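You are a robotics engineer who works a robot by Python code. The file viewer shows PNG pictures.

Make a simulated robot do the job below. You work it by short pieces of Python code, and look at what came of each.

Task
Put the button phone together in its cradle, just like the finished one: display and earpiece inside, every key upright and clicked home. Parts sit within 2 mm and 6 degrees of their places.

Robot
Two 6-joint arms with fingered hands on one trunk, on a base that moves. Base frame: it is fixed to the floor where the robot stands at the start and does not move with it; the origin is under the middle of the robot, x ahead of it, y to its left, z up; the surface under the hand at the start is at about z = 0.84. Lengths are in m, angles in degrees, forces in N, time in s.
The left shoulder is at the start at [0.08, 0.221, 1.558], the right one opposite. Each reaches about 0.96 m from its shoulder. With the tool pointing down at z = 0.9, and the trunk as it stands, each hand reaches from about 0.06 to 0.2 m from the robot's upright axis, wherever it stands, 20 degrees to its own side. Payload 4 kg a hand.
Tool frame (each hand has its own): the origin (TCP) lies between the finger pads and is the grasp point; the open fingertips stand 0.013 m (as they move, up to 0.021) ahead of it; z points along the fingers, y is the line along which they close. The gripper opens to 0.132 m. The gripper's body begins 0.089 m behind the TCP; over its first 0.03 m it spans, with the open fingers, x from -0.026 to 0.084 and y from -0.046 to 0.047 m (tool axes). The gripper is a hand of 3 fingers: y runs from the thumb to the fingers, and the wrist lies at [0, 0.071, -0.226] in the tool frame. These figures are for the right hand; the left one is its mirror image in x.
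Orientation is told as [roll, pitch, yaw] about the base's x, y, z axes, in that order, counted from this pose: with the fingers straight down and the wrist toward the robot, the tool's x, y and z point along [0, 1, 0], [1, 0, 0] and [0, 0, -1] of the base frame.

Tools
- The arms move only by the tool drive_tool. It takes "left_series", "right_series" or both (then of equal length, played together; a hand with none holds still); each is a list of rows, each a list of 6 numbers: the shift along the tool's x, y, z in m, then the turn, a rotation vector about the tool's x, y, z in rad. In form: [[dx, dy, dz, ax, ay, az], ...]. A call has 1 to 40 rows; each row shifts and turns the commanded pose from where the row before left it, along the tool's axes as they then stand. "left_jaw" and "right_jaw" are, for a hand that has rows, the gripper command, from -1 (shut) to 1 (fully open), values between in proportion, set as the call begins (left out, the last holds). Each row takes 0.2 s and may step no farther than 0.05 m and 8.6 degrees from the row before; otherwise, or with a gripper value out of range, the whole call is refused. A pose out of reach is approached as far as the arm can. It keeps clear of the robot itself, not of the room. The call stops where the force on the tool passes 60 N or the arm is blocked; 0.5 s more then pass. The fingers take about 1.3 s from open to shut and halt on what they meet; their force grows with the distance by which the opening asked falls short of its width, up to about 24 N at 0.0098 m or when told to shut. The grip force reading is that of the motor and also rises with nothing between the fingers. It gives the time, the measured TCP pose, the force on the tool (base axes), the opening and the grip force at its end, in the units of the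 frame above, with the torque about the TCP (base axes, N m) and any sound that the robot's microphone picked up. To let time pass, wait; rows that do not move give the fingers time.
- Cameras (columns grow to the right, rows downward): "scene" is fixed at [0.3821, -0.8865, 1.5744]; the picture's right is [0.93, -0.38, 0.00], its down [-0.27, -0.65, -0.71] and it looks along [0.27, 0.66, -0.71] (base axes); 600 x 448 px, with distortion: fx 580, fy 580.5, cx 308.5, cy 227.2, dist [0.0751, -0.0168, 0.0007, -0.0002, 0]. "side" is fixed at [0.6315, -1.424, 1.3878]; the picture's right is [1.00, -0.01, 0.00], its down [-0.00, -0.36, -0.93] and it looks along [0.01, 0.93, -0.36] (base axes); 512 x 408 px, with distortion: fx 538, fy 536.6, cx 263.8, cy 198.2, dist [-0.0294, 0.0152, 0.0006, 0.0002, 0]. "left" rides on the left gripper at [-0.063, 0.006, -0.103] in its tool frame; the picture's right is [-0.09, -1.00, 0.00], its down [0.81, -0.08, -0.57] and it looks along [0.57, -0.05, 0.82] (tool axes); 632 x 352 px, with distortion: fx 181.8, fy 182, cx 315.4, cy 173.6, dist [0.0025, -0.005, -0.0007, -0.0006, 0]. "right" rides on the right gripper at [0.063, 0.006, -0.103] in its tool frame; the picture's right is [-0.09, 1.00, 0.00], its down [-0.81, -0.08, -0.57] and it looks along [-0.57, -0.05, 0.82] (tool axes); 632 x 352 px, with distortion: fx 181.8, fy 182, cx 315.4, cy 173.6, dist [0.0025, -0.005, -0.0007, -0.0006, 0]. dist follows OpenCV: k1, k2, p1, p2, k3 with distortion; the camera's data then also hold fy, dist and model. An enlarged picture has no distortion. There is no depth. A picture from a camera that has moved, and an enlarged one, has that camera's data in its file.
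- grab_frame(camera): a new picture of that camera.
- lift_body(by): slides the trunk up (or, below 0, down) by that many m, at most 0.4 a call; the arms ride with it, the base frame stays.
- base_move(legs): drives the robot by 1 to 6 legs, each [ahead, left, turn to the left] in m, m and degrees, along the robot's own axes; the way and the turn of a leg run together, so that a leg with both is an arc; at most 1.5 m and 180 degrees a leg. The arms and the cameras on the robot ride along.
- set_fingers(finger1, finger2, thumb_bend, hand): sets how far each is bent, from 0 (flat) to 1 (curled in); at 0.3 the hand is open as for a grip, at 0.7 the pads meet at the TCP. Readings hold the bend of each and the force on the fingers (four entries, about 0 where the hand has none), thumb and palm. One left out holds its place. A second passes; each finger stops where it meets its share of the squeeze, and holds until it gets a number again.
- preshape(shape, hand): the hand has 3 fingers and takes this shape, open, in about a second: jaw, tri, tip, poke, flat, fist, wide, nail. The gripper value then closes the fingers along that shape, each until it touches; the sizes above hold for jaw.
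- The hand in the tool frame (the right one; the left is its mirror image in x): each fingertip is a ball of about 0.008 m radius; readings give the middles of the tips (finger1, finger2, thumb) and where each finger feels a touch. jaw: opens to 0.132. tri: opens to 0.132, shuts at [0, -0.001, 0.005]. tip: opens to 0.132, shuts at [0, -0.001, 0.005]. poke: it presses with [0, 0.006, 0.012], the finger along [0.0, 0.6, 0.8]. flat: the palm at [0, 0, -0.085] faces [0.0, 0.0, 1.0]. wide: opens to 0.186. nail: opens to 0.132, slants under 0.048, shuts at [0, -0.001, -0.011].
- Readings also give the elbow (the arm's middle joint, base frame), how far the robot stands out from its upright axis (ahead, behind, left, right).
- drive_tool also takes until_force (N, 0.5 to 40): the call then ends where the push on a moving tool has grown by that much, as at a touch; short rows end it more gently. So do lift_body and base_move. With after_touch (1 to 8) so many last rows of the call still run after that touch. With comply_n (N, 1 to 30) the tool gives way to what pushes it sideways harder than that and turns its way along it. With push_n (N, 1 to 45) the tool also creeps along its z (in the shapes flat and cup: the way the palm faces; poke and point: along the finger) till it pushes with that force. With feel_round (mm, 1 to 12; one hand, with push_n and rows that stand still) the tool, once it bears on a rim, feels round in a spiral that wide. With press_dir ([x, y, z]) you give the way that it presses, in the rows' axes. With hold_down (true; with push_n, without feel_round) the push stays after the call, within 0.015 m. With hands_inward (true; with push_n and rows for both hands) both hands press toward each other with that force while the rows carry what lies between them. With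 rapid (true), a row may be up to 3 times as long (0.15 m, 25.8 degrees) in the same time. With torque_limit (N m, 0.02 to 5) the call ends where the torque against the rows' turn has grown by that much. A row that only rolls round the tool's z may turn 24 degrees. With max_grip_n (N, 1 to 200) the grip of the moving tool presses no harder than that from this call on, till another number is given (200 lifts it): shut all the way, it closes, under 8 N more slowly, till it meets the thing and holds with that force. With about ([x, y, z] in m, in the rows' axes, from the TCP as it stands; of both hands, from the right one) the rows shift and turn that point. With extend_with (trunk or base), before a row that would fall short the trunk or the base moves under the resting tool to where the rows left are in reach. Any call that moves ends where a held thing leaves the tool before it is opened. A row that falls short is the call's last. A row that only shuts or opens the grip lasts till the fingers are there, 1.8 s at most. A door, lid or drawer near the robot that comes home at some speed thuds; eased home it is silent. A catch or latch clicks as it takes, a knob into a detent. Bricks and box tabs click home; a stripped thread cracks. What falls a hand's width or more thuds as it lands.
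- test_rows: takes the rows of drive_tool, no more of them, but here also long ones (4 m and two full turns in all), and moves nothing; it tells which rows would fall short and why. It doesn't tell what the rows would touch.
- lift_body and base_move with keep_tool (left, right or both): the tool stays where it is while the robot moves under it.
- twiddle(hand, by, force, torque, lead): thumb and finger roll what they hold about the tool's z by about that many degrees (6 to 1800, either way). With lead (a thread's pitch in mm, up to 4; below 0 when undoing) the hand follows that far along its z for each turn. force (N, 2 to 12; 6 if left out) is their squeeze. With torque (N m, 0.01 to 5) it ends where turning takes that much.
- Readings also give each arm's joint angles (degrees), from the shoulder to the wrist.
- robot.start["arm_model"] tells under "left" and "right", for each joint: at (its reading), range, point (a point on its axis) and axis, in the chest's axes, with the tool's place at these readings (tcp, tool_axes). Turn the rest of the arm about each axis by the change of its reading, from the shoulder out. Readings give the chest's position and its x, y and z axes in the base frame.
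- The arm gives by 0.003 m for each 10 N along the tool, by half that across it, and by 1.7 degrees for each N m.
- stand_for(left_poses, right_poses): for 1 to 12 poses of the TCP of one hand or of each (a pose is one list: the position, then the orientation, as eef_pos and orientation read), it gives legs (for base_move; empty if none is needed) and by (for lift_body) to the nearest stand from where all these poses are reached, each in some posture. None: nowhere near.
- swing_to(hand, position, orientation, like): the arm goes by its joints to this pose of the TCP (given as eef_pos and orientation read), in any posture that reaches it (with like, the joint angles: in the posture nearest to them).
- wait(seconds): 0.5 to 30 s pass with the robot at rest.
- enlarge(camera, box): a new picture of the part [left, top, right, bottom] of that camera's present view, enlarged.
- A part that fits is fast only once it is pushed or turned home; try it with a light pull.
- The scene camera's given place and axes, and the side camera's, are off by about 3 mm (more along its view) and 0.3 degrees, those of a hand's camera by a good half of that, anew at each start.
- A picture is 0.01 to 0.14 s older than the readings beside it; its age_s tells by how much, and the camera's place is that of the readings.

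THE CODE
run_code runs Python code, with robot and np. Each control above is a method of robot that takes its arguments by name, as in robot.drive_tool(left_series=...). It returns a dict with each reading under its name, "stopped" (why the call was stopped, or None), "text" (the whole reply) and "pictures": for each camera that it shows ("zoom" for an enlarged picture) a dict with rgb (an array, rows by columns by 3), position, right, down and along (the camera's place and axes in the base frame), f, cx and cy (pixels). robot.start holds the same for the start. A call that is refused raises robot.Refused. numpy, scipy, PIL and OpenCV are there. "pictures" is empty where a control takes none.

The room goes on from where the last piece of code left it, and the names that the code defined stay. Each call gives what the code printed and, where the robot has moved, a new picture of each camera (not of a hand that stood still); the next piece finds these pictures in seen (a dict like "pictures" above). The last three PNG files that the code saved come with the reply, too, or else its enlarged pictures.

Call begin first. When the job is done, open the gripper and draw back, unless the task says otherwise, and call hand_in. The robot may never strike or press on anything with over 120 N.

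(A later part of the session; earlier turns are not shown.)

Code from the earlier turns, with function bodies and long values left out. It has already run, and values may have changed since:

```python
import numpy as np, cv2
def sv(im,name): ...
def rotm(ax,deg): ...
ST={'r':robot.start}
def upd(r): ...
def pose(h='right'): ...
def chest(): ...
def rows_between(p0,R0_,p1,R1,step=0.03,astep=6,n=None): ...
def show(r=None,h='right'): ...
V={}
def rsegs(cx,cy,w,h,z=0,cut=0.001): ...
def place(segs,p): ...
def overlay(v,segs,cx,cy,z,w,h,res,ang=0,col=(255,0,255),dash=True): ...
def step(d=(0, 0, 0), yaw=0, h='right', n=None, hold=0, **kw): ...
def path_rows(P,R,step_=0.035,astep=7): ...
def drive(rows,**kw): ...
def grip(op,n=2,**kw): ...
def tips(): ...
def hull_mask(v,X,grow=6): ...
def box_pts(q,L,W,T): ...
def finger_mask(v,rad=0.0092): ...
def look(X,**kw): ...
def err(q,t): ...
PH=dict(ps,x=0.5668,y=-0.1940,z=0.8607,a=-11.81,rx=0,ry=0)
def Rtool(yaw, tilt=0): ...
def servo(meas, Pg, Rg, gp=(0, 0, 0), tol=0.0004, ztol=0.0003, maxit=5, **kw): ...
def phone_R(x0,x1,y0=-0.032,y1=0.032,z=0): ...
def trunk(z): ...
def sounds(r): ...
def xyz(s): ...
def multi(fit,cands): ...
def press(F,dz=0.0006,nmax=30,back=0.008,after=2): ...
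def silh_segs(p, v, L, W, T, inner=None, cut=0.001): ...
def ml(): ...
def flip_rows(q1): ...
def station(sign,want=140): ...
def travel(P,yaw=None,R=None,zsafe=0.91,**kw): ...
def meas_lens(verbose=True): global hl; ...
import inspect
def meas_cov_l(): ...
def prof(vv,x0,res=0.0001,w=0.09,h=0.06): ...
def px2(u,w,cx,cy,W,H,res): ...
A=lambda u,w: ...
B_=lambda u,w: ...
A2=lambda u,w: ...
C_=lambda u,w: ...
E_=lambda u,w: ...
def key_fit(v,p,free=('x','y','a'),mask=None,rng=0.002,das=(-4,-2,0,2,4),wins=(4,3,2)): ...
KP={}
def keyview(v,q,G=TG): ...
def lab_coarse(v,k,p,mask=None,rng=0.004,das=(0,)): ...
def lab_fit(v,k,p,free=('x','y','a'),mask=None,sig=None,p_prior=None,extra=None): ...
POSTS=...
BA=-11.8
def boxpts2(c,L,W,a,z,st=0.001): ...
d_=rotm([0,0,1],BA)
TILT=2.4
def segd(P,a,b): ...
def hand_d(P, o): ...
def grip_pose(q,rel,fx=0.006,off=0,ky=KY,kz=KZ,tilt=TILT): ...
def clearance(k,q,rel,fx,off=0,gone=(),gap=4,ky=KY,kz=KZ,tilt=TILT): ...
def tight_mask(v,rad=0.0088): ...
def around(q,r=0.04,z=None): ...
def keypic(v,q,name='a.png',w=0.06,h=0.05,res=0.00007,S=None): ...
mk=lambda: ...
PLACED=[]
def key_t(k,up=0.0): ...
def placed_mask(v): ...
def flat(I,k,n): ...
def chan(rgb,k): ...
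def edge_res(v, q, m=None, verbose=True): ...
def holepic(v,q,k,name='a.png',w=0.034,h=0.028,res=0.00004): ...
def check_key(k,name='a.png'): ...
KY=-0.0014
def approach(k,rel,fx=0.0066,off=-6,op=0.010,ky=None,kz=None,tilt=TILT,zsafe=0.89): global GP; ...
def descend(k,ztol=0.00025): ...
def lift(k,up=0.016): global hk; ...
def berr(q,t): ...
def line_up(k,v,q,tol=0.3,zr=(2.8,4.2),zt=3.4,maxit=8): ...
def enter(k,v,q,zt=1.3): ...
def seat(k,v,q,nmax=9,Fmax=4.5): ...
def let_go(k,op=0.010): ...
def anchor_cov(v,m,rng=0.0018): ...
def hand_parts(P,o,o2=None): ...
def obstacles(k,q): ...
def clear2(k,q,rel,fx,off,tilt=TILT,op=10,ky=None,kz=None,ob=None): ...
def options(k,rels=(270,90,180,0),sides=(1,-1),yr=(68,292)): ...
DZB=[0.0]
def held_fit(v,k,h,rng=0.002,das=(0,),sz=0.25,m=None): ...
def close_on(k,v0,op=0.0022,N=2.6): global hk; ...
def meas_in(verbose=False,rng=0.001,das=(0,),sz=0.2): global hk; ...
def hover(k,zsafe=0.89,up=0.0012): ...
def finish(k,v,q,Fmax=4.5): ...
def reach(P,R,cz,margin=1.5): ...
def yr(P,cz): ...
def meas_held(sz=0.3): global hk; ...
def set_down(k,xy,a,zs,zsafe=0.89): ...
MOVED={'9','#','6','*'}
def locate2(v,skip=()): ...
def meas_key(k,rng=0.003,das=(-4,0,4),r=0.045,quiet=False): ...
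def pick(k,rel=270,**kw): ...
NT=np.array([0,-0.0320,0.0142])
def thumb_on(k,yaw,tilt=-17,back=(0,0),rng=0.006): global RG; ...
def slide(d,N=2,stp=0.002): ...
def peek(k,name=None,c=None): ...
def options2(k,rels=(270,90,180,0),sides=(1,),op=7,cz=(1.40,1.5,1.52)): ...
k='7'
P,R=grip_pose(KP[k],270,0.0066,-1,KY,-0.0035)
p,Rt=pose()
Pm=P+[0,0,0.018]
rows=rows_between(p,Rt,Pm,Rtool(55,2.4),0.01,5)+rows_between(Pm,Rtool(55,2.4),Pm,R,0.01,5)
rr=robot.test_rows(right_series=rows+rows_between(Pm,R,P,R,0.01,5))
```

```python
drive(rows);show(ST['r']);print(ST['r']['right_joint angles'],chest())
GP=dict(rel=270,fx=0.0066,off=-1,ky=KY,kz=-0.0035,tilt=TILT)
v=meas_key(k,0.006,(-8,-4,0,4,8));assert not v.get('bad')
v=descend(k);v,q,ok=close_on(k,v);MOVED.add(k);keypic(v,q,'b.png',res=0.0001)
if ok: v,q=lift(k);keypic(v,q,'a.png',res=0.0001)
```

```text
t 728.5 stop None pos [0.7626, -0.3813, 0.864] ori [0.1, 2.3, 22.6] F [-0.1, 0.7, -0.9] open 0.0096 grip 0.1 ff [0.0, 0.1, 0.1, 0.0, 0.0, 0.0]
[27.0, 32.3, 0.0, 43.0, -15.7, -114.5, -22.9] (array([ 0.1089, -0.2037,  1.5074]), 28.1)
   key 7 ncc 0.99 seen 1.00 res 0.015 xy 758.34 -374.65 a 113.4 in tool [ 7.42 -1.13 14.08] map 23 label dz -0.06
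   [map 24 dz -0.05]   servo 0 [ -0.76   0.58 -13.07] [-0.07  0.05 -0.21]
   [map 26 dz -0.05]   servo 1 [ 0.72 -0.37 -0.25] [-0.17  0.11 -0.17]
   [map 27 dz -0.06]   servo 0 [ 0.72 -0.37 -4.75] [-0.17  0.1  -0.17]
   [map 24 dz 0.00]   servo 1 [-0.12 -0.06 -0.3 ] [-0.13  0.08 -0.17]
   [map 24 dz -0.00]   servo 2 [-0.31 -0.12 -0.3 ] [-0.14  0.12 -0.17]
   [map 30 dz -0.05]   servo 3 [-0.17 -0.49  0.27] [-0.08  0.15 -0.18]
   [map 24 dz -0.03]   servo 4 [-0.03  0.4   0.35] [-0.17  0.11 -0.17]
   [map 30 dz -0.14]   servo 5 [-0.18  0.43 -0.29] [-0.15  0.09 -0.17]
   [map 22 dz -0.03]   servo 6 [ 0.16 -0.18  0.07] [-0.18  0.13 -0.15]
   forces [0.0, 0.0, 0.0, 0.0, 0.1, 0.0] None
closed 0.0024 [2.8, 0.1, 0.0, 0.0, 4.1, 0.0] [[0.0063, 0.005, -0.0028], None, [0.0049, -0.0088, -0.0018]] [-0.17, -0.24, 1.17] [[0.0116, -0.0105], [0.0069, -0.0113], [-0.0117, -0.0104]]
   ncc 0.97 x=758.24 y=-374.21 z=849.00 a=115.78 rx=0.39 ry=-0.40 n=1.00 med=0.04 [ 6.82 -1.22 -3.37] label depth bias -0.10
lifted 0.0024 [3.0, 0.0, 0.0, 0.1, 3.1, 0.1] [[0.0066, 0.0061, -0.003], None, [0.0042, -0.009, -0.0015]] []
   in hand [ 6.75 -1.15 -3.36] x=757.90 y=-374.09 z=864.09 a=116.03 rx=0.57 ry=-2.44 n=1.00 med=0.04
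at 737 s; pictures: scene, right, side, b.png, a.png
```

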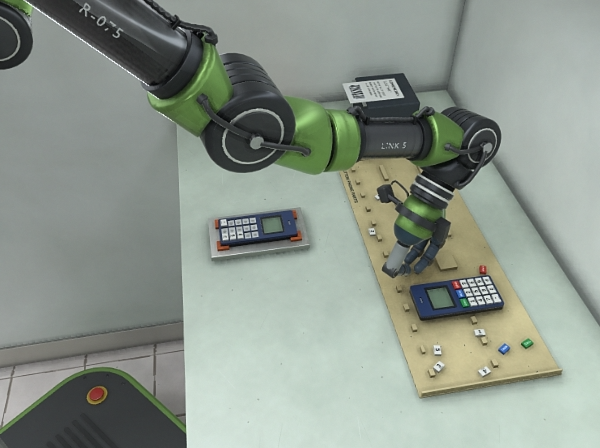

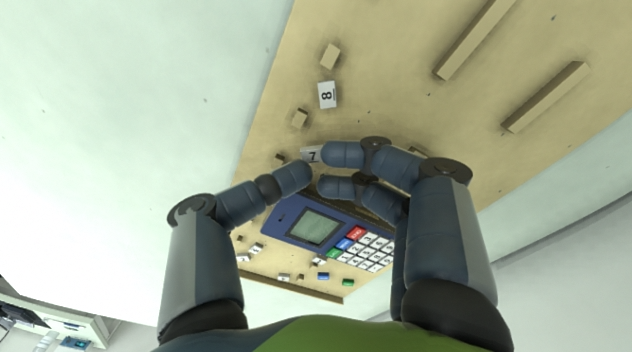

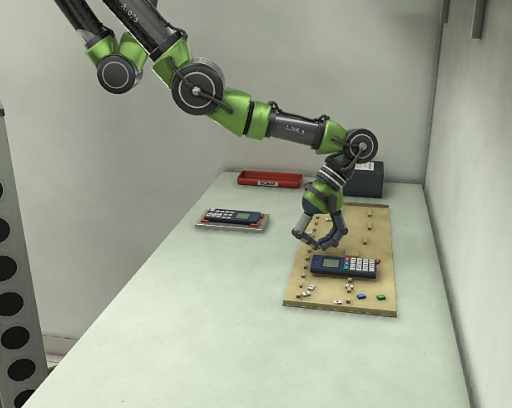

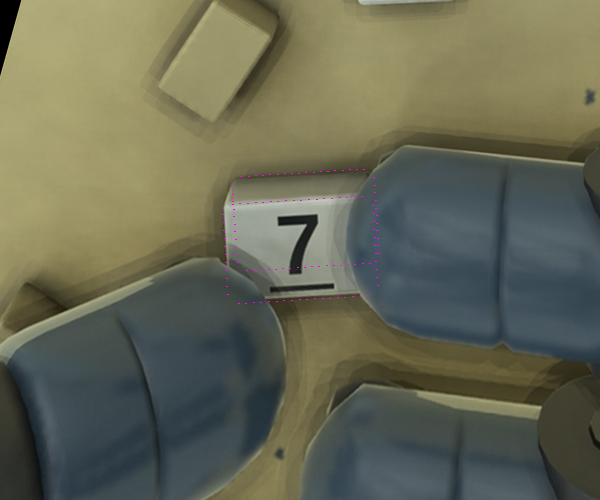

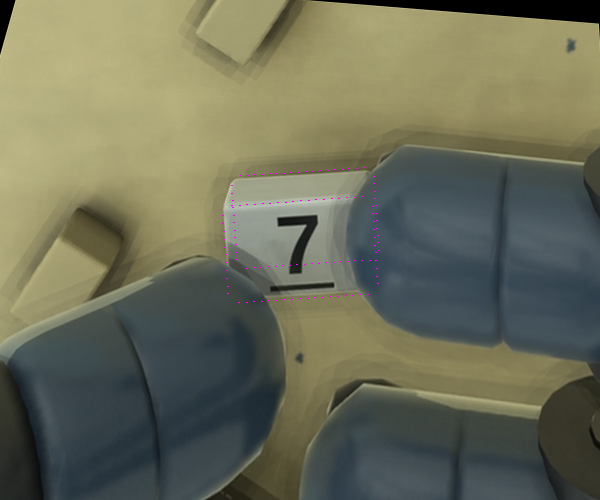

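```python
p,Rt=pose();P1=p+[-0.003,0.006,0.002]
drive(rows_between(p,Rt,P1,Rtool(55,2.4),0.01,5)+rows_between(P1,Rtool(55,2.4),np.array([0.745,-0.36,0.89]),Rtool(85,2.4),0.01,5))
v,q=hover(k);print(berr(q,key_t(k)),ST['r']['right_finger forces'],ST['r']['right_orientation'])
assert max(abs(q['rx']),abs(q['ry']))<3
v,q,ok=finish(k,v,q)
```

```text
held [ 7.05 -0.9  -3.58] zl 0.05 ncc 0.95 res 0.051 cover 473 0.12
   err along 1.57 across 0.32 above 12.16  turn -0.31 tilt -0.16 -0.86
   held [ 7.08 -0.9  -3.62] zl 0.06   err along -0.33 across 0.37 above 7.19  turn -0.26 tilt -0.26 -0.48
   held [ 7.07 -0.91 -3.61] zl -0.01   err along 0.35 across -0.60 above 3.69  turn 0.23 tilt -0.27 -0.40
[ 0.38944858 -0.6213274   3.68954517] [2.7, 0.0, 0.0, 0.0, 2.7, 0.0] [-2.5, 1.3, -105.1]
   held [ 7.08 -0.91 -3.62] zl 0.02   err along 0.39 across -0.39 above 3.63  turn 0.23 tilt -0.24 -0.42
   held [ 7.06 -0.88 -3.6 ] zl -0.03   err along -0.23 across -0.06 above 3.27  turn -0.27 tilt 0.10 -0.27
   held [ 7.21 -0.71 -3.66] zl 0.19   err along -0.05 across 0.10 above 2.42  turn -0.39 tilt 0.35 6.31
    [0.7, -0.2, 1.5] [3.5, 0.0, 0.0, 0.0, 4.5, 0.0] []
   held [ 7.28 -0.61 -3.75] zl 0.12   err along 0.23 across 0.15 above 2.28  turn -0.27 tilt 0.54 8.37
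      [0.86, -0.48, 3.83] [] [3.9, 0.0, 0.1, 0.1, 6.3, 0.0]
tipped
no snap yet [[0.0067, 0.007, -0.0028], None, [0.0039, -0.0076, -0.0036]]
at 760 s; pictures: scene, right, side, b.png, c.png
```

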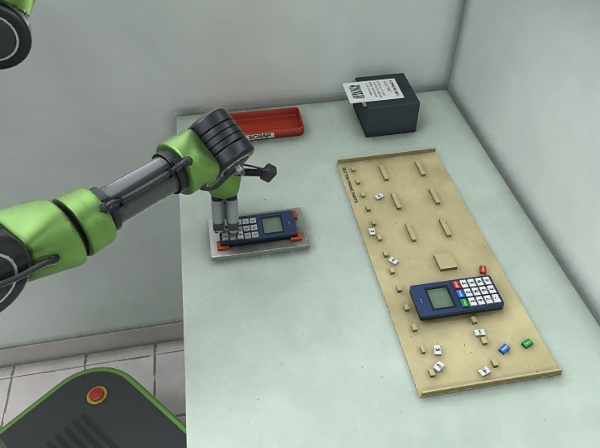

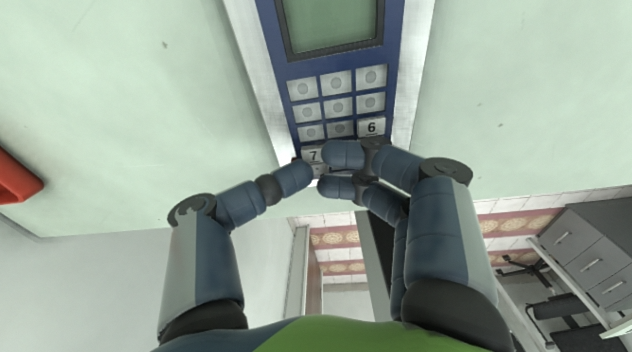

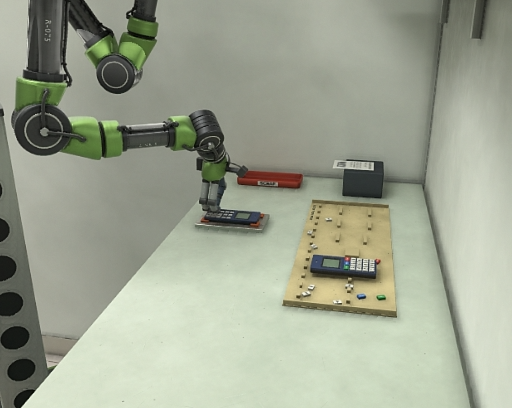

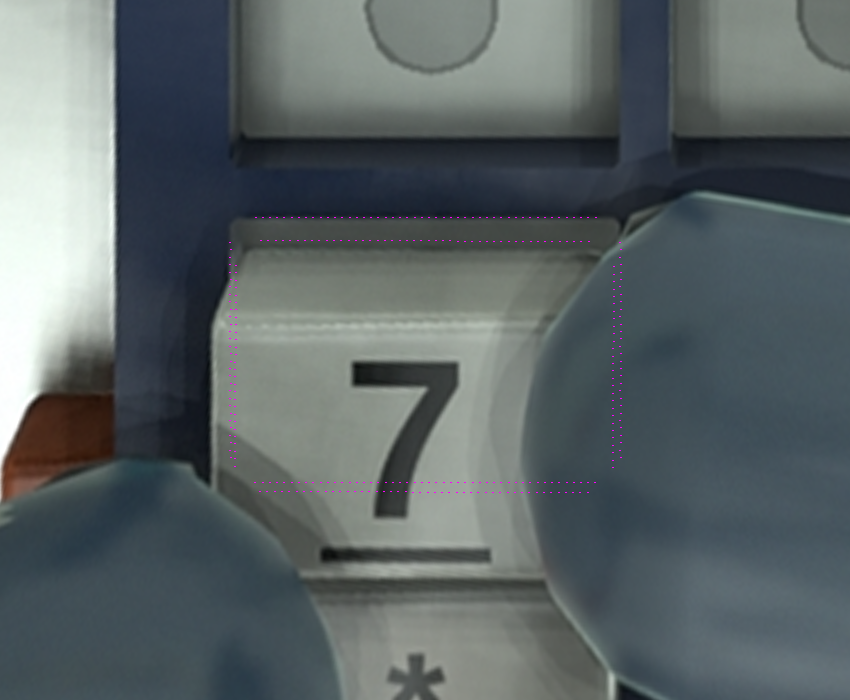

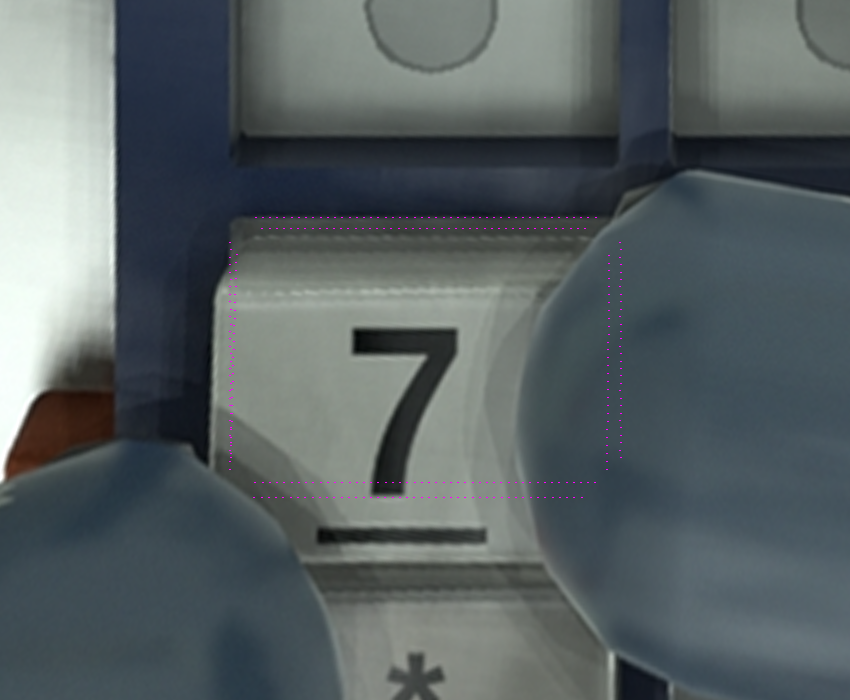

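```python
t=key_t(k)
def shift_ph(d):
    return step(rotm([0,0,1],PH['a'])@np.array(d)/1000,n=2,hold=1)
r=shift_ph([0.6,-0.1,0.8]);v,q=meas_in();err(q,t);print(berr(q,t),r['right_finger forces'])
for i in range(4):
    e=berr(q,t)
    if e[0]>-0.15: break
    r=shift_ph([0.4,0,0]);v,q=meas_in();err(q,t);print(berr(q,t),r['right_finger forces'])
holepic(v,q,k)
```

```text
held [ 7.33 -0.78 -3.78] zl 0.05   err along 0.27 across 0.12 above 2.59  turn -0.36 tilt -0.28 7.61
[-0.45808501  0.09502087  2.63917262] [2.8, 0.0, 0.1, 0.0, 4.9, 0.0]
   held [ 6.97 -1.33 -3.74] zl -0.02   err along 0.54 across 0.41 above 1.04  turn 0.46 tilt -2.94 -0.41
[0.58370987 0.12632546 1.04963138] [2.4, 0.0, 0.1, 0.0, 2.0, 0.0]
at 762 s; pictures: scene, side, a.png
```

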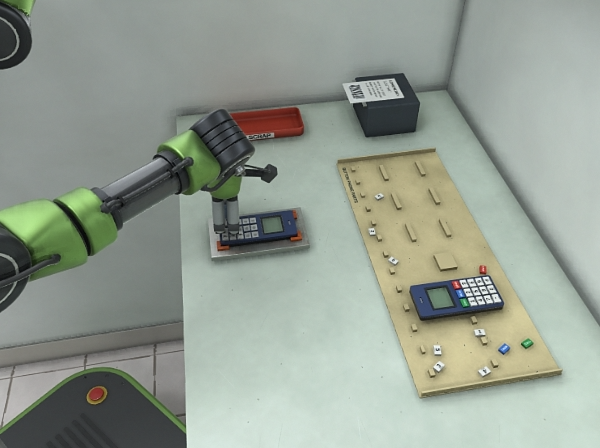

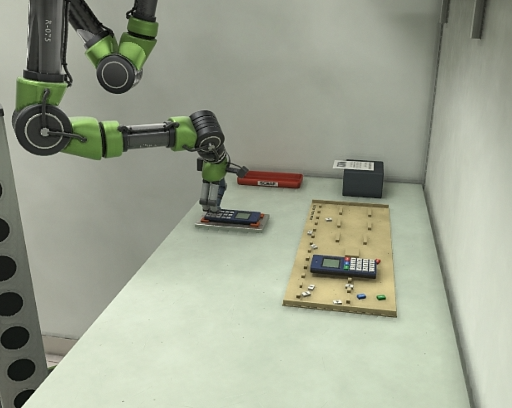

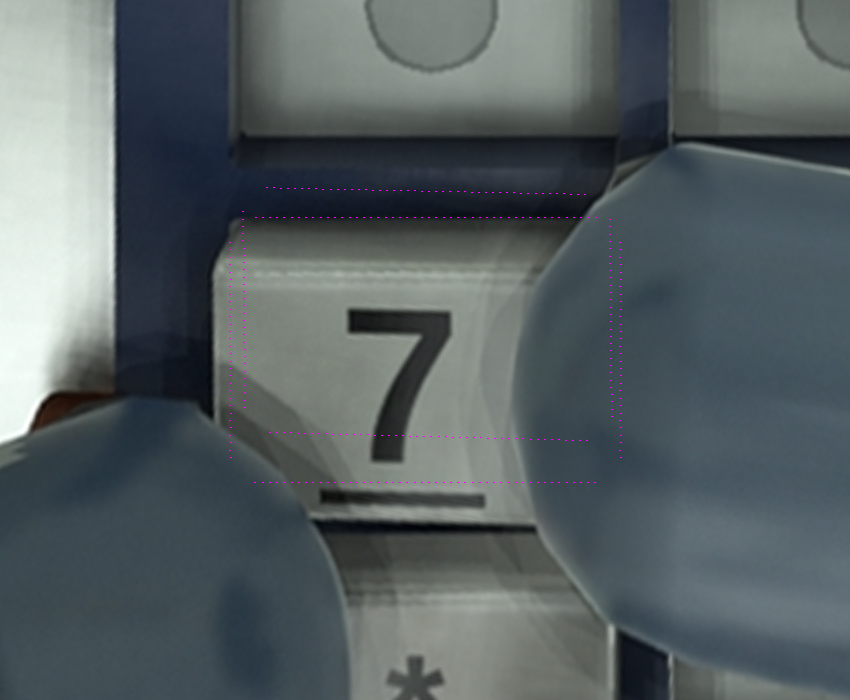

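```python
def seat(k,v,q,nmax=14,Fmax=4.5):
    t=key_t(k);heard=[];eased=0
    for i in range(nmax):
        e=berr(q,t);low=e[2]+5*abs(np.radians(q['ry']))+7.5*abs(np.radians(q['rx']))
        if max(abs(q['rx']),abs(q['ry']))>12 or eased>5: print('tipped');break
        f=ST['r'].get('right_mean force',[0,0,0])
        if low>2.2 and (abs(q['ry'])>4.5 or abs(q['rx'])>4.5 or f[2]>1.5):
            d=np.array([0.45*np.sign(q['ry']) if abs(q['ry'])>3 else -np.clip(e[0],-0.4,0.4),-0.45*np.sign(q['rx']) if abs(q['rx'])>4.5 else -np.clip(e[1],-0.4,0.4),0.4 if f[2]>1.5 else 0]);eased+=1
            print('   ease',d.round(2));r=shift_ph(d)
        else: r=step([0,0,-0.0005],n=1,hold=2)
        s=sounds(r);f=r.get('right_mean force',r['right_force']);heard+=s
        v,q=meas_in(sz=0.15);err(q,t);print('     ',f,s,r['right_finger forces'])
        if s or f[2]>Fmax: break
    return v,q,heard
def shift_ph(d): return step(rotm([0,0,1],PH['a'])@np.array(d)/1000,n=2,hold=2)
shift_ph([-0.2,-0.2,0]);v,q=meas_in()
v,q,heard=seat(k,v,q);holepic(v,q,k,'c.png')
if heard: let_go(k);v,q3,q=check_key(k);PLACED.append(k)
```

```text
held [ 6.94 -1.68 -3.51] zl -0.33   held [ 6.83 -1.64 -3.43] zl -0.19   err along 0.22 across 0.22 above 0.94  turn 0.70 tilt -5.10 -0.74
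      [-0.08, -0.52, 0.6] [] [2.7, 0.1, 0.1, 0.0, 1.9, 0.1]
   held [ 6.78 -1.6  -3.37] zl -0.14   err along 0.19 across 0.26 above 0.83  turn 0.54 tilt -4.90 -0.65
      [-0.24, -0.74, 0.77] [] [3.3, 0.0, 0.0, 0.0, 3.0, 0.0]
   held [ 6.79 -1.21 -3.53] zl 0.35   err along 0.17 across -0.04 above 0.56  turn 0.22 tilt -2.17 -0.19
      [0.03, 0.06, 0.8] [] [3.4, 0.1, 0.1, 0.0, 3.8, 0.0]
   held [ 6.85 -0.99 -3.71] zl 0.41   err along 0.20 across -0.13 above 0.53  turn 0.10 tilt -1.06 -0.31
      [0.57, -0.04, 1.55] [] [3.6, 0.1, 0.1, 0.1, 3.5, 0.0]
   held [ 6.8  -0.83 -3.81] zl 0.23   err along 0.19 across -0.29 above 0.30  turn 0.42 tilt 0.03 -0.60
      [-0.2, 0.6, 2.45] [] [3.6, 0.2, 0.0, 0.0, 5.3, 0.1]
   held [ 6.84 -0.83 -3.89] zl 0.16   err along 0.23 across -0.30 above 0.36  turn 0.39 tilt 0.06 -0.65
      [0.11, 0.28, 2.75] [] [3.7, 0.3, 0.0, 0.1, 5.4, 0.0]
   held [ 6.88 -0.76 -4.03] zl 0.34   err along 0.30 across -0.07 above 0.45  turn 0.40 tilt 0.09 -0.77
      [-0.27, -0.51, 3.85] ['heard: snap'] [4.1, 0.4, 0.0, 0.1, 5.0, 0.1]
released []
check 7 ncc 0.98 seen 1.00
   err along -0.04 across -0.02 above 0.00  turn 0.55 tilt 0.00 0.00
   err along 0.18 across -0.06 above 0.42  turn 0.55 tilt 0.02 -0.35
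at 771 s; pictures: scene, right, side, c.png, a.png
```

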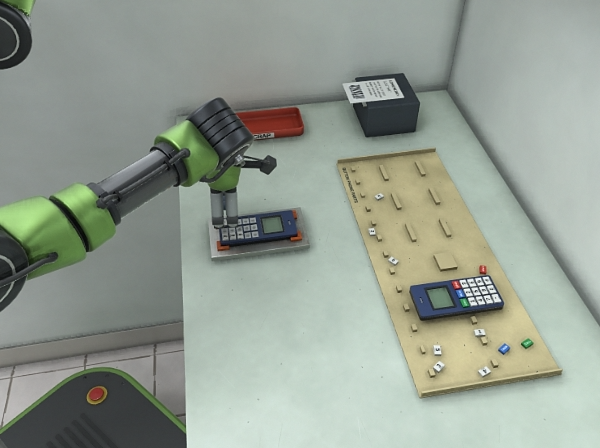

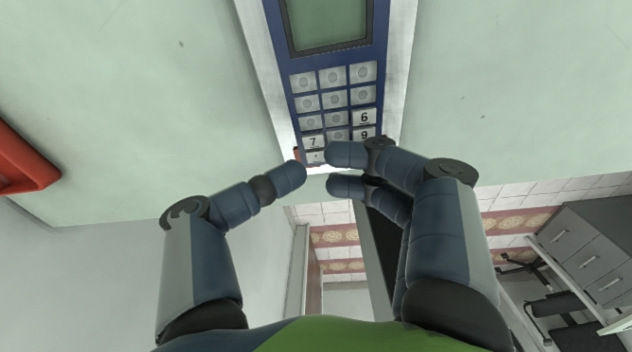

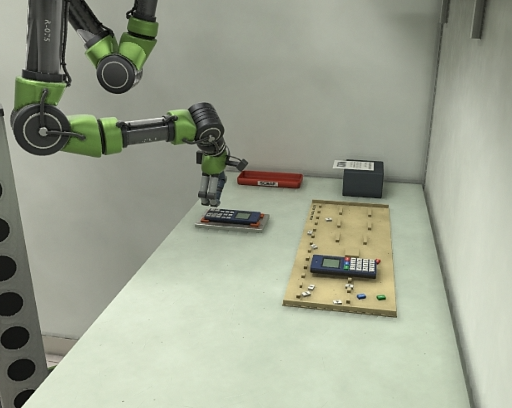

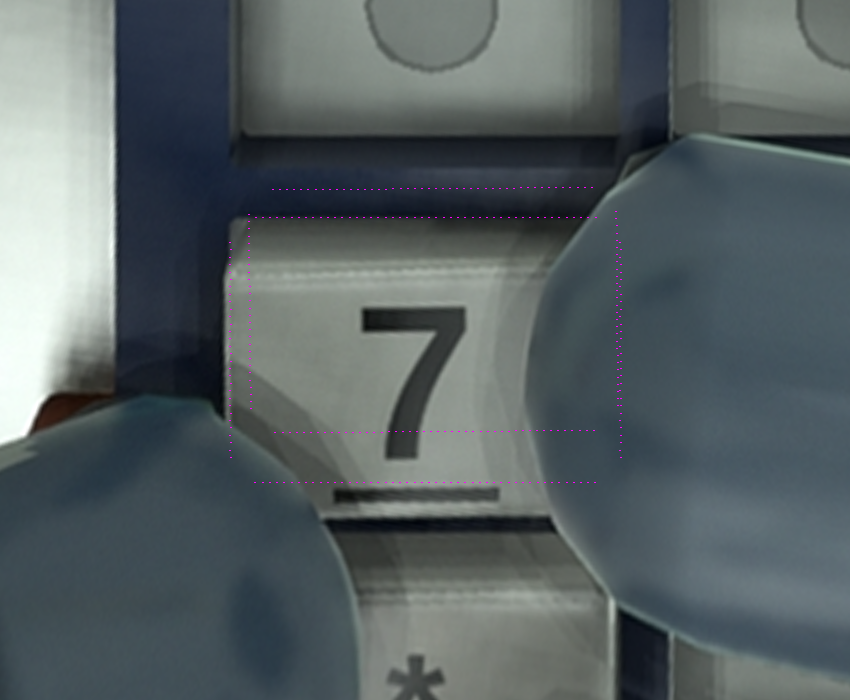

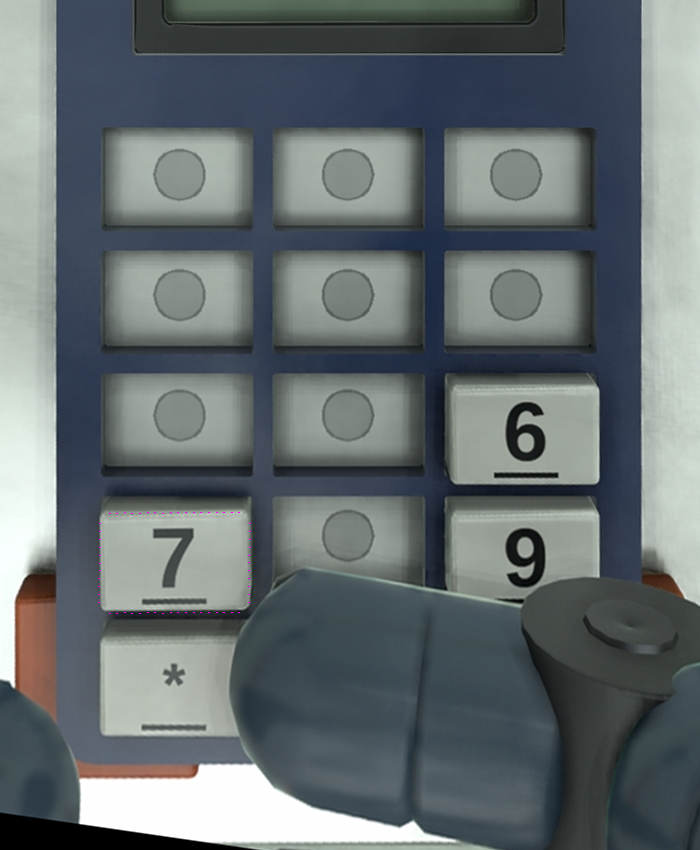

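```python
k='4';v=approach(k,270,fx=0.0074,off=-14,op=0.007,ky=-0.0019,kz=-0.0034);print(tips(),ST['r']['right_joint angles'])
def obs_segs():
    S=[]
    for c in POSTS: S+=place(rsegs(0,0,0.007,0.011,0,0),dict(x=c[0],y=c[1],z=0.8505,a=BA))
    c=np.array([0.676,-0.5694,0])+d_@[0.1,-0.0018,0]
    S+=place(rsegs(0,0,0.2,0.0035,0,0),dict(x=c[0],y=c[1],z=0.854,a=BA))+place(rsegs(0,0,0.2,0.0035,0,0)[2:3],dict(x=c[0],y=c[1],z=0.8435,a=BA))
    S+=place(rsegs(0,0,0.034,0.040,0,0),dict(x=0.840,y=-0.373,z=0.853,a=BA))
    return S
sv(np.hstack([overlay(w,obs_segs(),0.77,-0.575,0.85,0.06,0.06,0.0001) for w in (v,V['keysR3'])]),'a.png')
```

```text
key 4 ncc 0.99 seen 1.00 res 0.012 xy 775.97 -572.66 a -82.7 in tool [ 6.74 -0.34 20.08] map 23 label dz -0.22
[[ 0.0115  0.0117 -0.0118]
 [-0.0123  0.0116 -0.0108]
 [ 0.0001 -0.0128 -0.012 ]] [53.4, 12.7, 0.0, 74.1, 17.2, -47.4, 154.1]
at 777 s; pictures: scene, right, side, a.png
```

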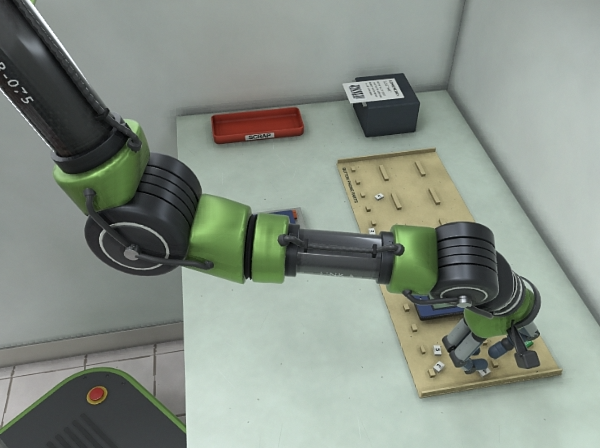

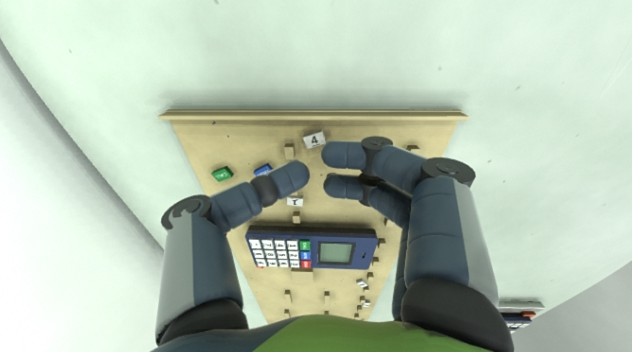

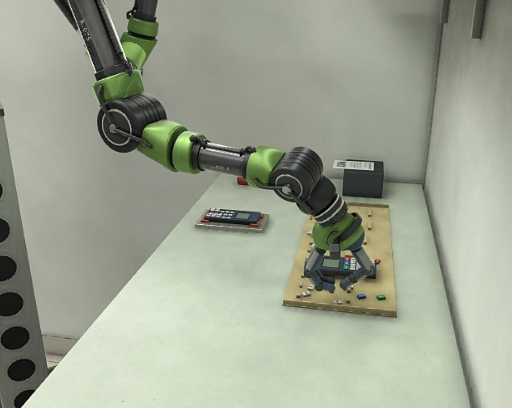

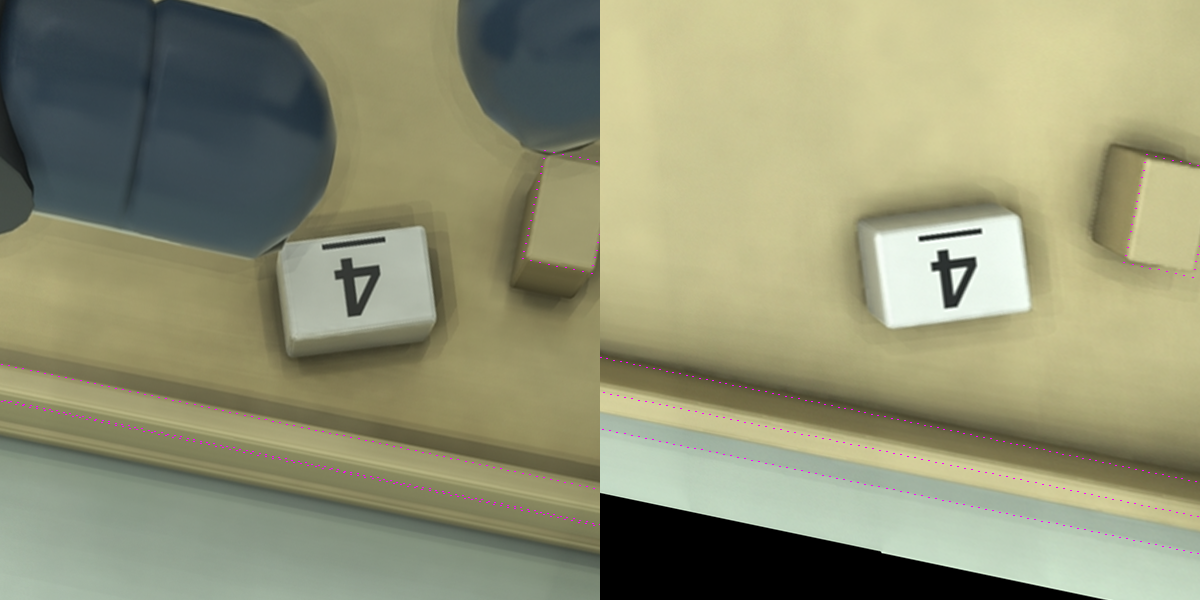

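```python
v=descend(k);keypic(v,v['q'],'c.png',res=0.0001);v,q,ok=close_on(k,v);MOVED.add(k);keypic(v,q,'b.png',res=0.0001)
if ok: v,q=lift(k);keypic(v,q,'a.png',res=0.0001)
```

```text
[map 24 dz -0.34]   servo 0 [ -0.53   0.74 -19.06] [-0.12 -0.15 -0.11]
   [map 9 dz -0.14]   servo 1 [ 0.09 -0.91 -0.32] [-0.12 -0.13 -0.11]
   [map 15 dz -0.20]   servo 2 [ 0.23 -0.15  0.09] [-0.1  -0.08 -0.09]
   [map 18 dz -0.15]   servo 0 [ 0.22 -0.16 -4.39] [-0.1  -0.08 -0.09]
   [map 22 dz -0.28]   servo 1 [ 0.09  0.65 -0.  ] [-0.16 -0.13 -0.08]
   [map 21 dz -0.24]   servo 2 [-0.07  0.59 -0.01] [-0.14 -0.14 -0.1 ]
   [map 16 dz -0.39]   servo 3 [ 0.13 -0.57  0.26] [-0.19 -0.1  -0.09]
   [map 13 dz -0.33]   servo 4 [-0.03 -0.03 -0.4 ] [-0.09 -0.13 -0.11]
   [map 10 dz -0.32]   servo 5 [-0.03  0.26 -0.39] [-0.06 -0.11 -0.12]
   [map 11 dz -0.32]   servo 6 [-0.02  0.23 -0.35] [-0.07 -0.12 -0.11]
   forces [0.1, 0.0, 0.1, 0.0, 0.0, 0.0] None
closed 0.0035 [2.9, 0.0, 0.0, 0.0, 4.1, 0.0] [[0.0061, 0.0061, -0.0025], None, [0.0049, -0.0088, -0.0021]] [0.08, -0.42, 1.01] [[0.0108, -0.0094], [0.0068, -0.0123], [-0.0108, -0.0121]]
   ncc 0.98 x=776.05 y=-572.20 z=849.00 a=-93.44 rx=0.49 ry=0.41 n=0.99 med=0.04 [ 6.71 -1.84 -2.85] label depth bias 0.23
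lifted 0.0031 [3.2, 0.1, 0.0, 0.1, 3.1, 0.0] [[0.007, 0.0069, -0.0028], None, [0.0053, -0.0086, -0.0022]] []
   in hand [ 6.75 -1.36 -2.9 ] x=775.60 y=-571.73 z=864.38 a=-93.37 rx=1.88 ry=0.19 n=1.00 med=0.04
at 786 s; pictures: scene, right, side, c.png, b.png, a.png
```

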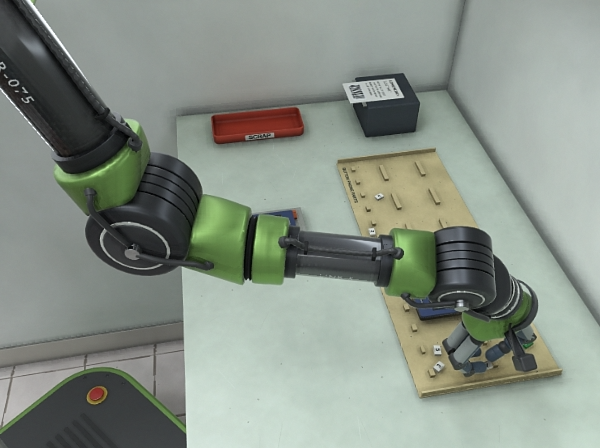

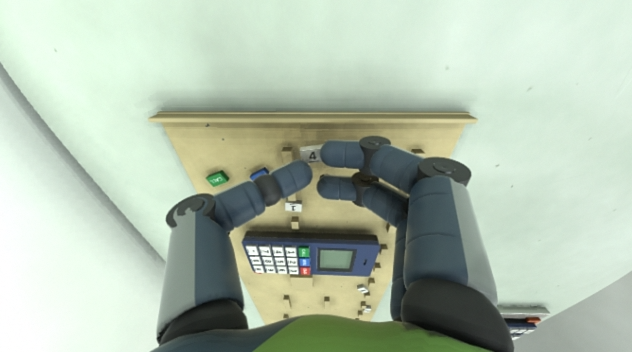

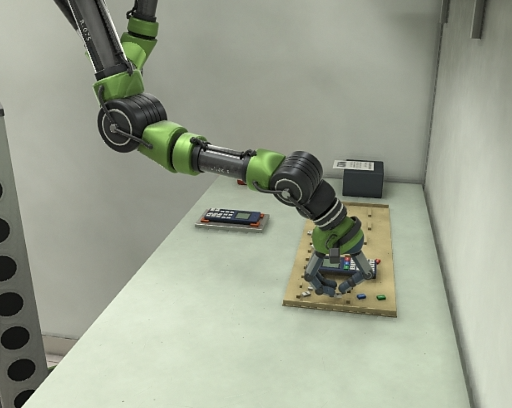

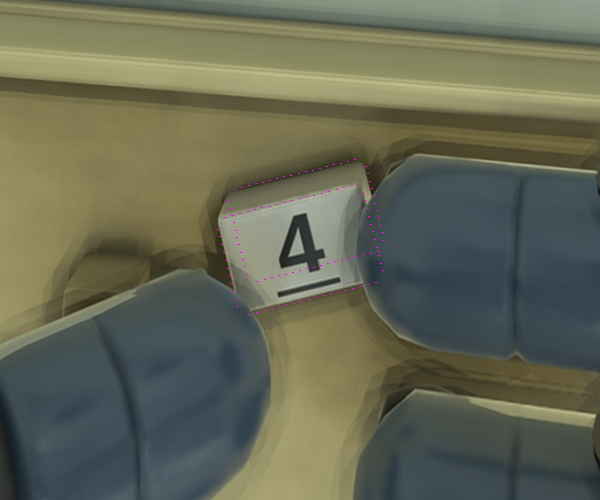

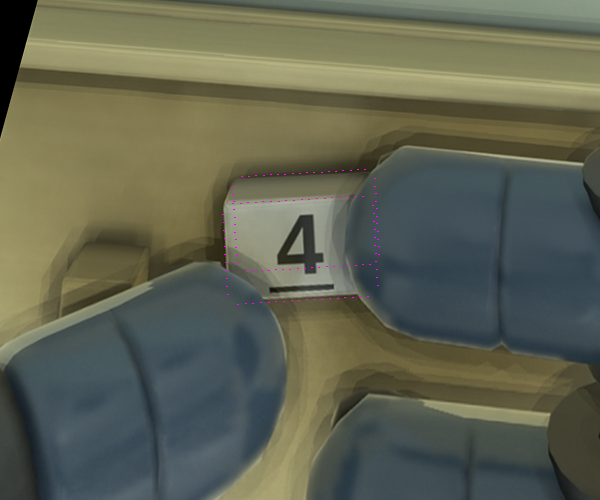

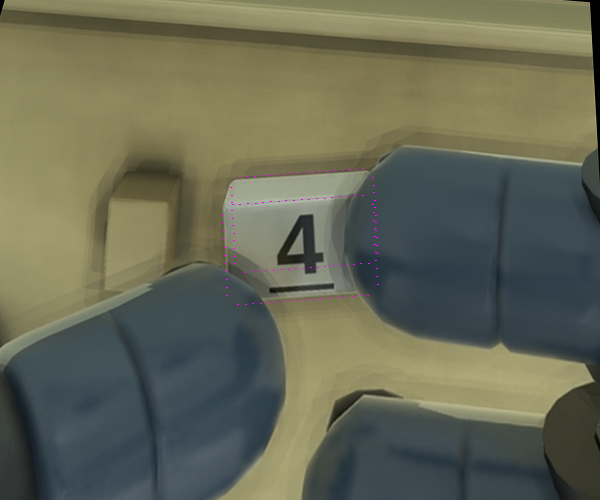

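```python
def insert(k):
    DZB[0]+=0.00015
    v,q=hover(k);print(berr(q,key_t(k)),ST['r']['right_finger forces'],ST['r']['right_orientation'])
    if max(abs(q['rx']),abs(q['ry']))>3: holepic(v,q,k);raise RuntimeError('not level')
    v,q,ok=line_up(k,v,q)
    if not ok: holepic(v,q,k);raise RuntimeError('not lined up')
    v,q=enter(k,v,q);v,q,heard=seat(k,v,q)
    if not heard: holepic(v,q,k,'c.png');print('no snap yet',ST['r'].get('right_touch'));return v,q,False
    let_go(k);v,q3,q=check_key(k);PLACED.append(k);return v,q,True
v,q,ok=insert(k)
```

```text
held [ 6.74 -2.15 -2.35] zl -0.14 ncc 0.95 res 0.055 cover 424 0.12
   err along 0.52 across 1.48 above 14.02  turn -0.03 tilt -5.38 -0.23
   held [ 6.62 -1.94 -2.21] zl -0.23   err along -0.41 across -0.00 above 6.47  turn 0.03 tilt 0.14 0.21
   held [ 6.57 -1.96 -2.11] zl -0.14   err along -0.59 across 0.56 above 3.80  turn 0.04 tilt 0.15 0.10
[-0.60442937  0.57521157  3.79929204] [3.5, 0.1, 0.1, 0.0, 3.5, 0.0] [0.0, 4.9, -105.0]
   held [ 6.65 -1.53 -2.13] zl -0.03   err along 0.17 across -0.57 above 3.10  turn 0.13 tilt 3.19 0.35
   held [ 6.67 -1.49 -2.16] zl 0.12   err along -0.23 across -0.38 above 1.11  turn 0.12 tilt 3.24 0.31
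    [-0.5, -0.4, 0.2] [2.7, 0.1, 0.0, 0.0, 2.6, 0.0] []
   held [ 6.79 -1.31 -2.36] zl 0.42   err along -0.29 across -0.48 above 0.89  turn 0.02 tilt 4.56 0.28
      [-0.14, -0.18, 0.47] [] [3.1, 0.0, 0.0, 0.1, 3.8, 0.0]
   held [ 6.85 -1.26 -2.47] zl 0.25   err along -0.19 across -0.48 above 0.94  turn 0.02 tilt 4.82 0.15
      [-0.08, -0.4, 0.62] [] [3.1, 0.0, 0.1, 0.1, 3.9, 0.0]
   held [ 6.92 -1.25 -2.58] zl 0.26   err along -0.12 across -0.50 above 1.06  turn -0.02 tilt 4.87 0.06
      [-0.29, -0.09, 0.81] [] [3.1, 0.0, 0.0, 0.0, 3.8, 0.0]
   held [ 6.9  -1.05 -2.58] zl -0.04   err along -0.16 across -0.60 above 0.71  turn -0.04 tilt 6.41 -0.12
      [0.09, 0.51, 2.75] [] [3.2, 0.1, 0.0, 0.0, 6.1, 0.0]
   held [ 6.91 -0.91 -2.71] zl 0.27   err along -0.12 across -0.52 above 0.70  turn -0.12 tilt 6.77 0.16
      [-0.33, -0.23, 3.41] [] [3.7, 0.0, 0.0, 0.0, 6.3, 0.0]
   held [ 6.95 -0.87 -2.8 ] zl 0.21   err along -0.09 across -0.52 above 0.78  turn -0.07 tilt 7.11 0.34
      [-0.1, -0.2, 3.97] [] [3.8, 0.1, 0.0, 0.1, 6.2, 0.0]
   held [ 6.91 -0.78 -2.93] zl 0.27   err along -0.11 across -0.52 above 0.65  turn 0.14 tilt 6.86 0.39
      [-0.1, 0.27, 5.26] [] [3.8, 0.1, 0.0, 0.0, 8.5, 0.0]
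no snap yet [[0.007, 0.0064, -0.0023], None, [0.0003, -0.0084, -0.0021]]
at 800 s; pictures: scene, right, side, c.png
```

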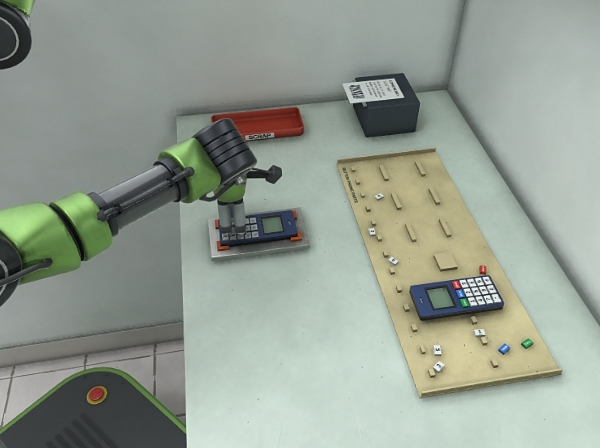

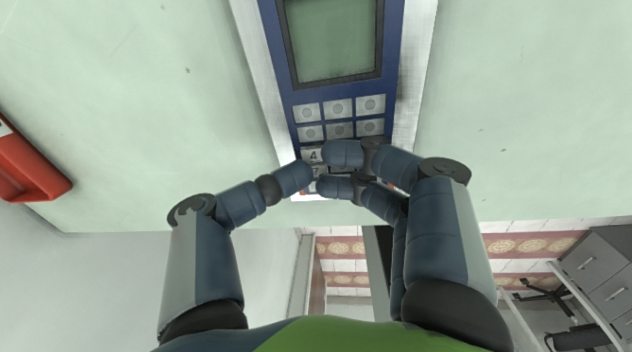

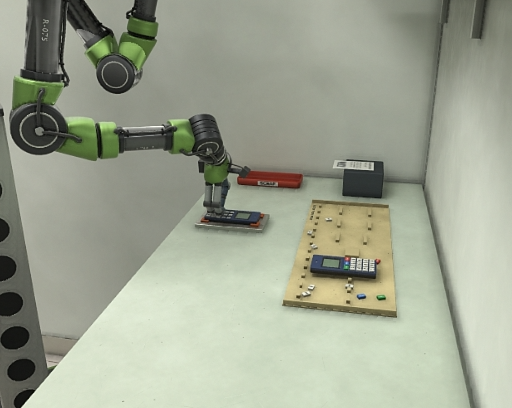

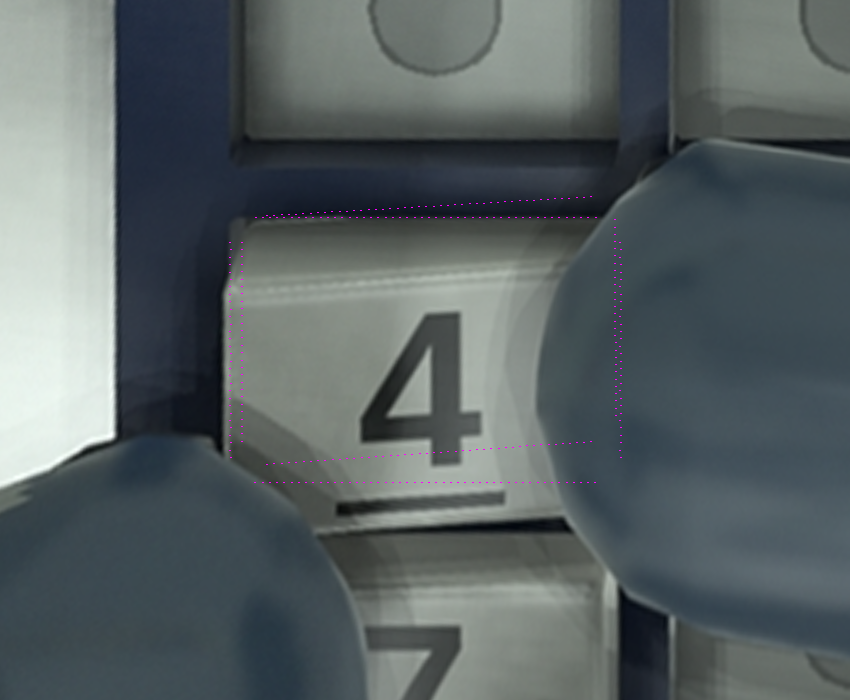

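```python
r=step([0,0,0.0015],n=2,hold=1);print(r['right_mean force'] if 'right_mean force' in r else r['right_force'],r['right_finger forces'])
r=grip(0.010,n=4);print(sounds(r));r=step([0,0,0.02],n=4);v,q3,q=check_key(k,'b.png')
def press_key(k,F=6):
    step([0,0,0.02],n=2);upd(robot.preshape(shape='jaw',hand='right'));grip(0.042)
    Rg=Rtool(258.2,-12);X=xyz(key_t(k));p,Rt=pose();drive(rows_between(p,Rt,X+[0,0,0.02]-Rg@NT,Rg,0.01,4))
    def mc():
        v=look(phone_R(-0.066,0.048,-0.031,0.031,0.003));anchor_cov(v,finger_mask(v)|placed_mask(v)|hull_mask(v,box_pts(key_t(k,0.001),0.011,0.016,0.004),3));return v
    v=servo(mc,X+[0,0,0.004],Rg,gp=NT,tol=0.0006,ztol=0.001,maxit=4)
    h=press(F,dz=0.0006,nmax=18,back=0.02,after=1)
    step([0,0,0.012],n=2);upd(robot.preshape(shape='nail',hand='right'));grip(0.010)
    P,R=grip_pose(key_t(k,0.022),270,0.007,-4);p,Rt=pose();drive(rows_between(p,Rt,P,R,0.01,4))
    check_key(k);return h
if max(abs(q['rx']),abs(q['ry']))<3 and np.linalg.norm(xyz(q3)-xyz(key_t(k)))<0.0008:
    h=press_key(k)
    if h: PLACED.append(k)
```

```text
[-0.1, -0.7, 4.9] [3.7, 0.0, 0.0, 0.0, 7.3, 0.0]
[]
check 4 ncc 0.99 seen 1.00
   err along -0.07 across 0.26 above 0.00  turn 0.08 tilt 0.00 0.00
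   err along -0.04 across 0.25 above 0.07  turn 0.01 tilt 0.33 -0.08
   servo 0 [  0.02  -0.61 -17.39] [-0.25 -0.25  0.11]
   servo 1 [-0.13 -0.03  0.6 ] [-0.03  0.19  0.12]
[(887.6, 0.1, ''), (887.8, -0.1, ''), (887.8, 0.1, ''), (886.8, -0.4, ''), (886.8, -0.1, ''), (886.3, 0.9, ''), (886.3, 2.5, ['heard: snap']), (886.7, 4.7, '')] [None, None, [-0.0009, -0.0322, 0.0158]]
check 4 ncc 0.99 seen 1.00
   err along -0.02 across -0.02 above 0.00  turn 0.08 tilt 0.00 0.00
   err along -0.00 across -0.02 above 0.05  turn 0.01 tilt 0.30 -0.10
at 825 s; pictures: scene, right, side, b.png, a.png
```

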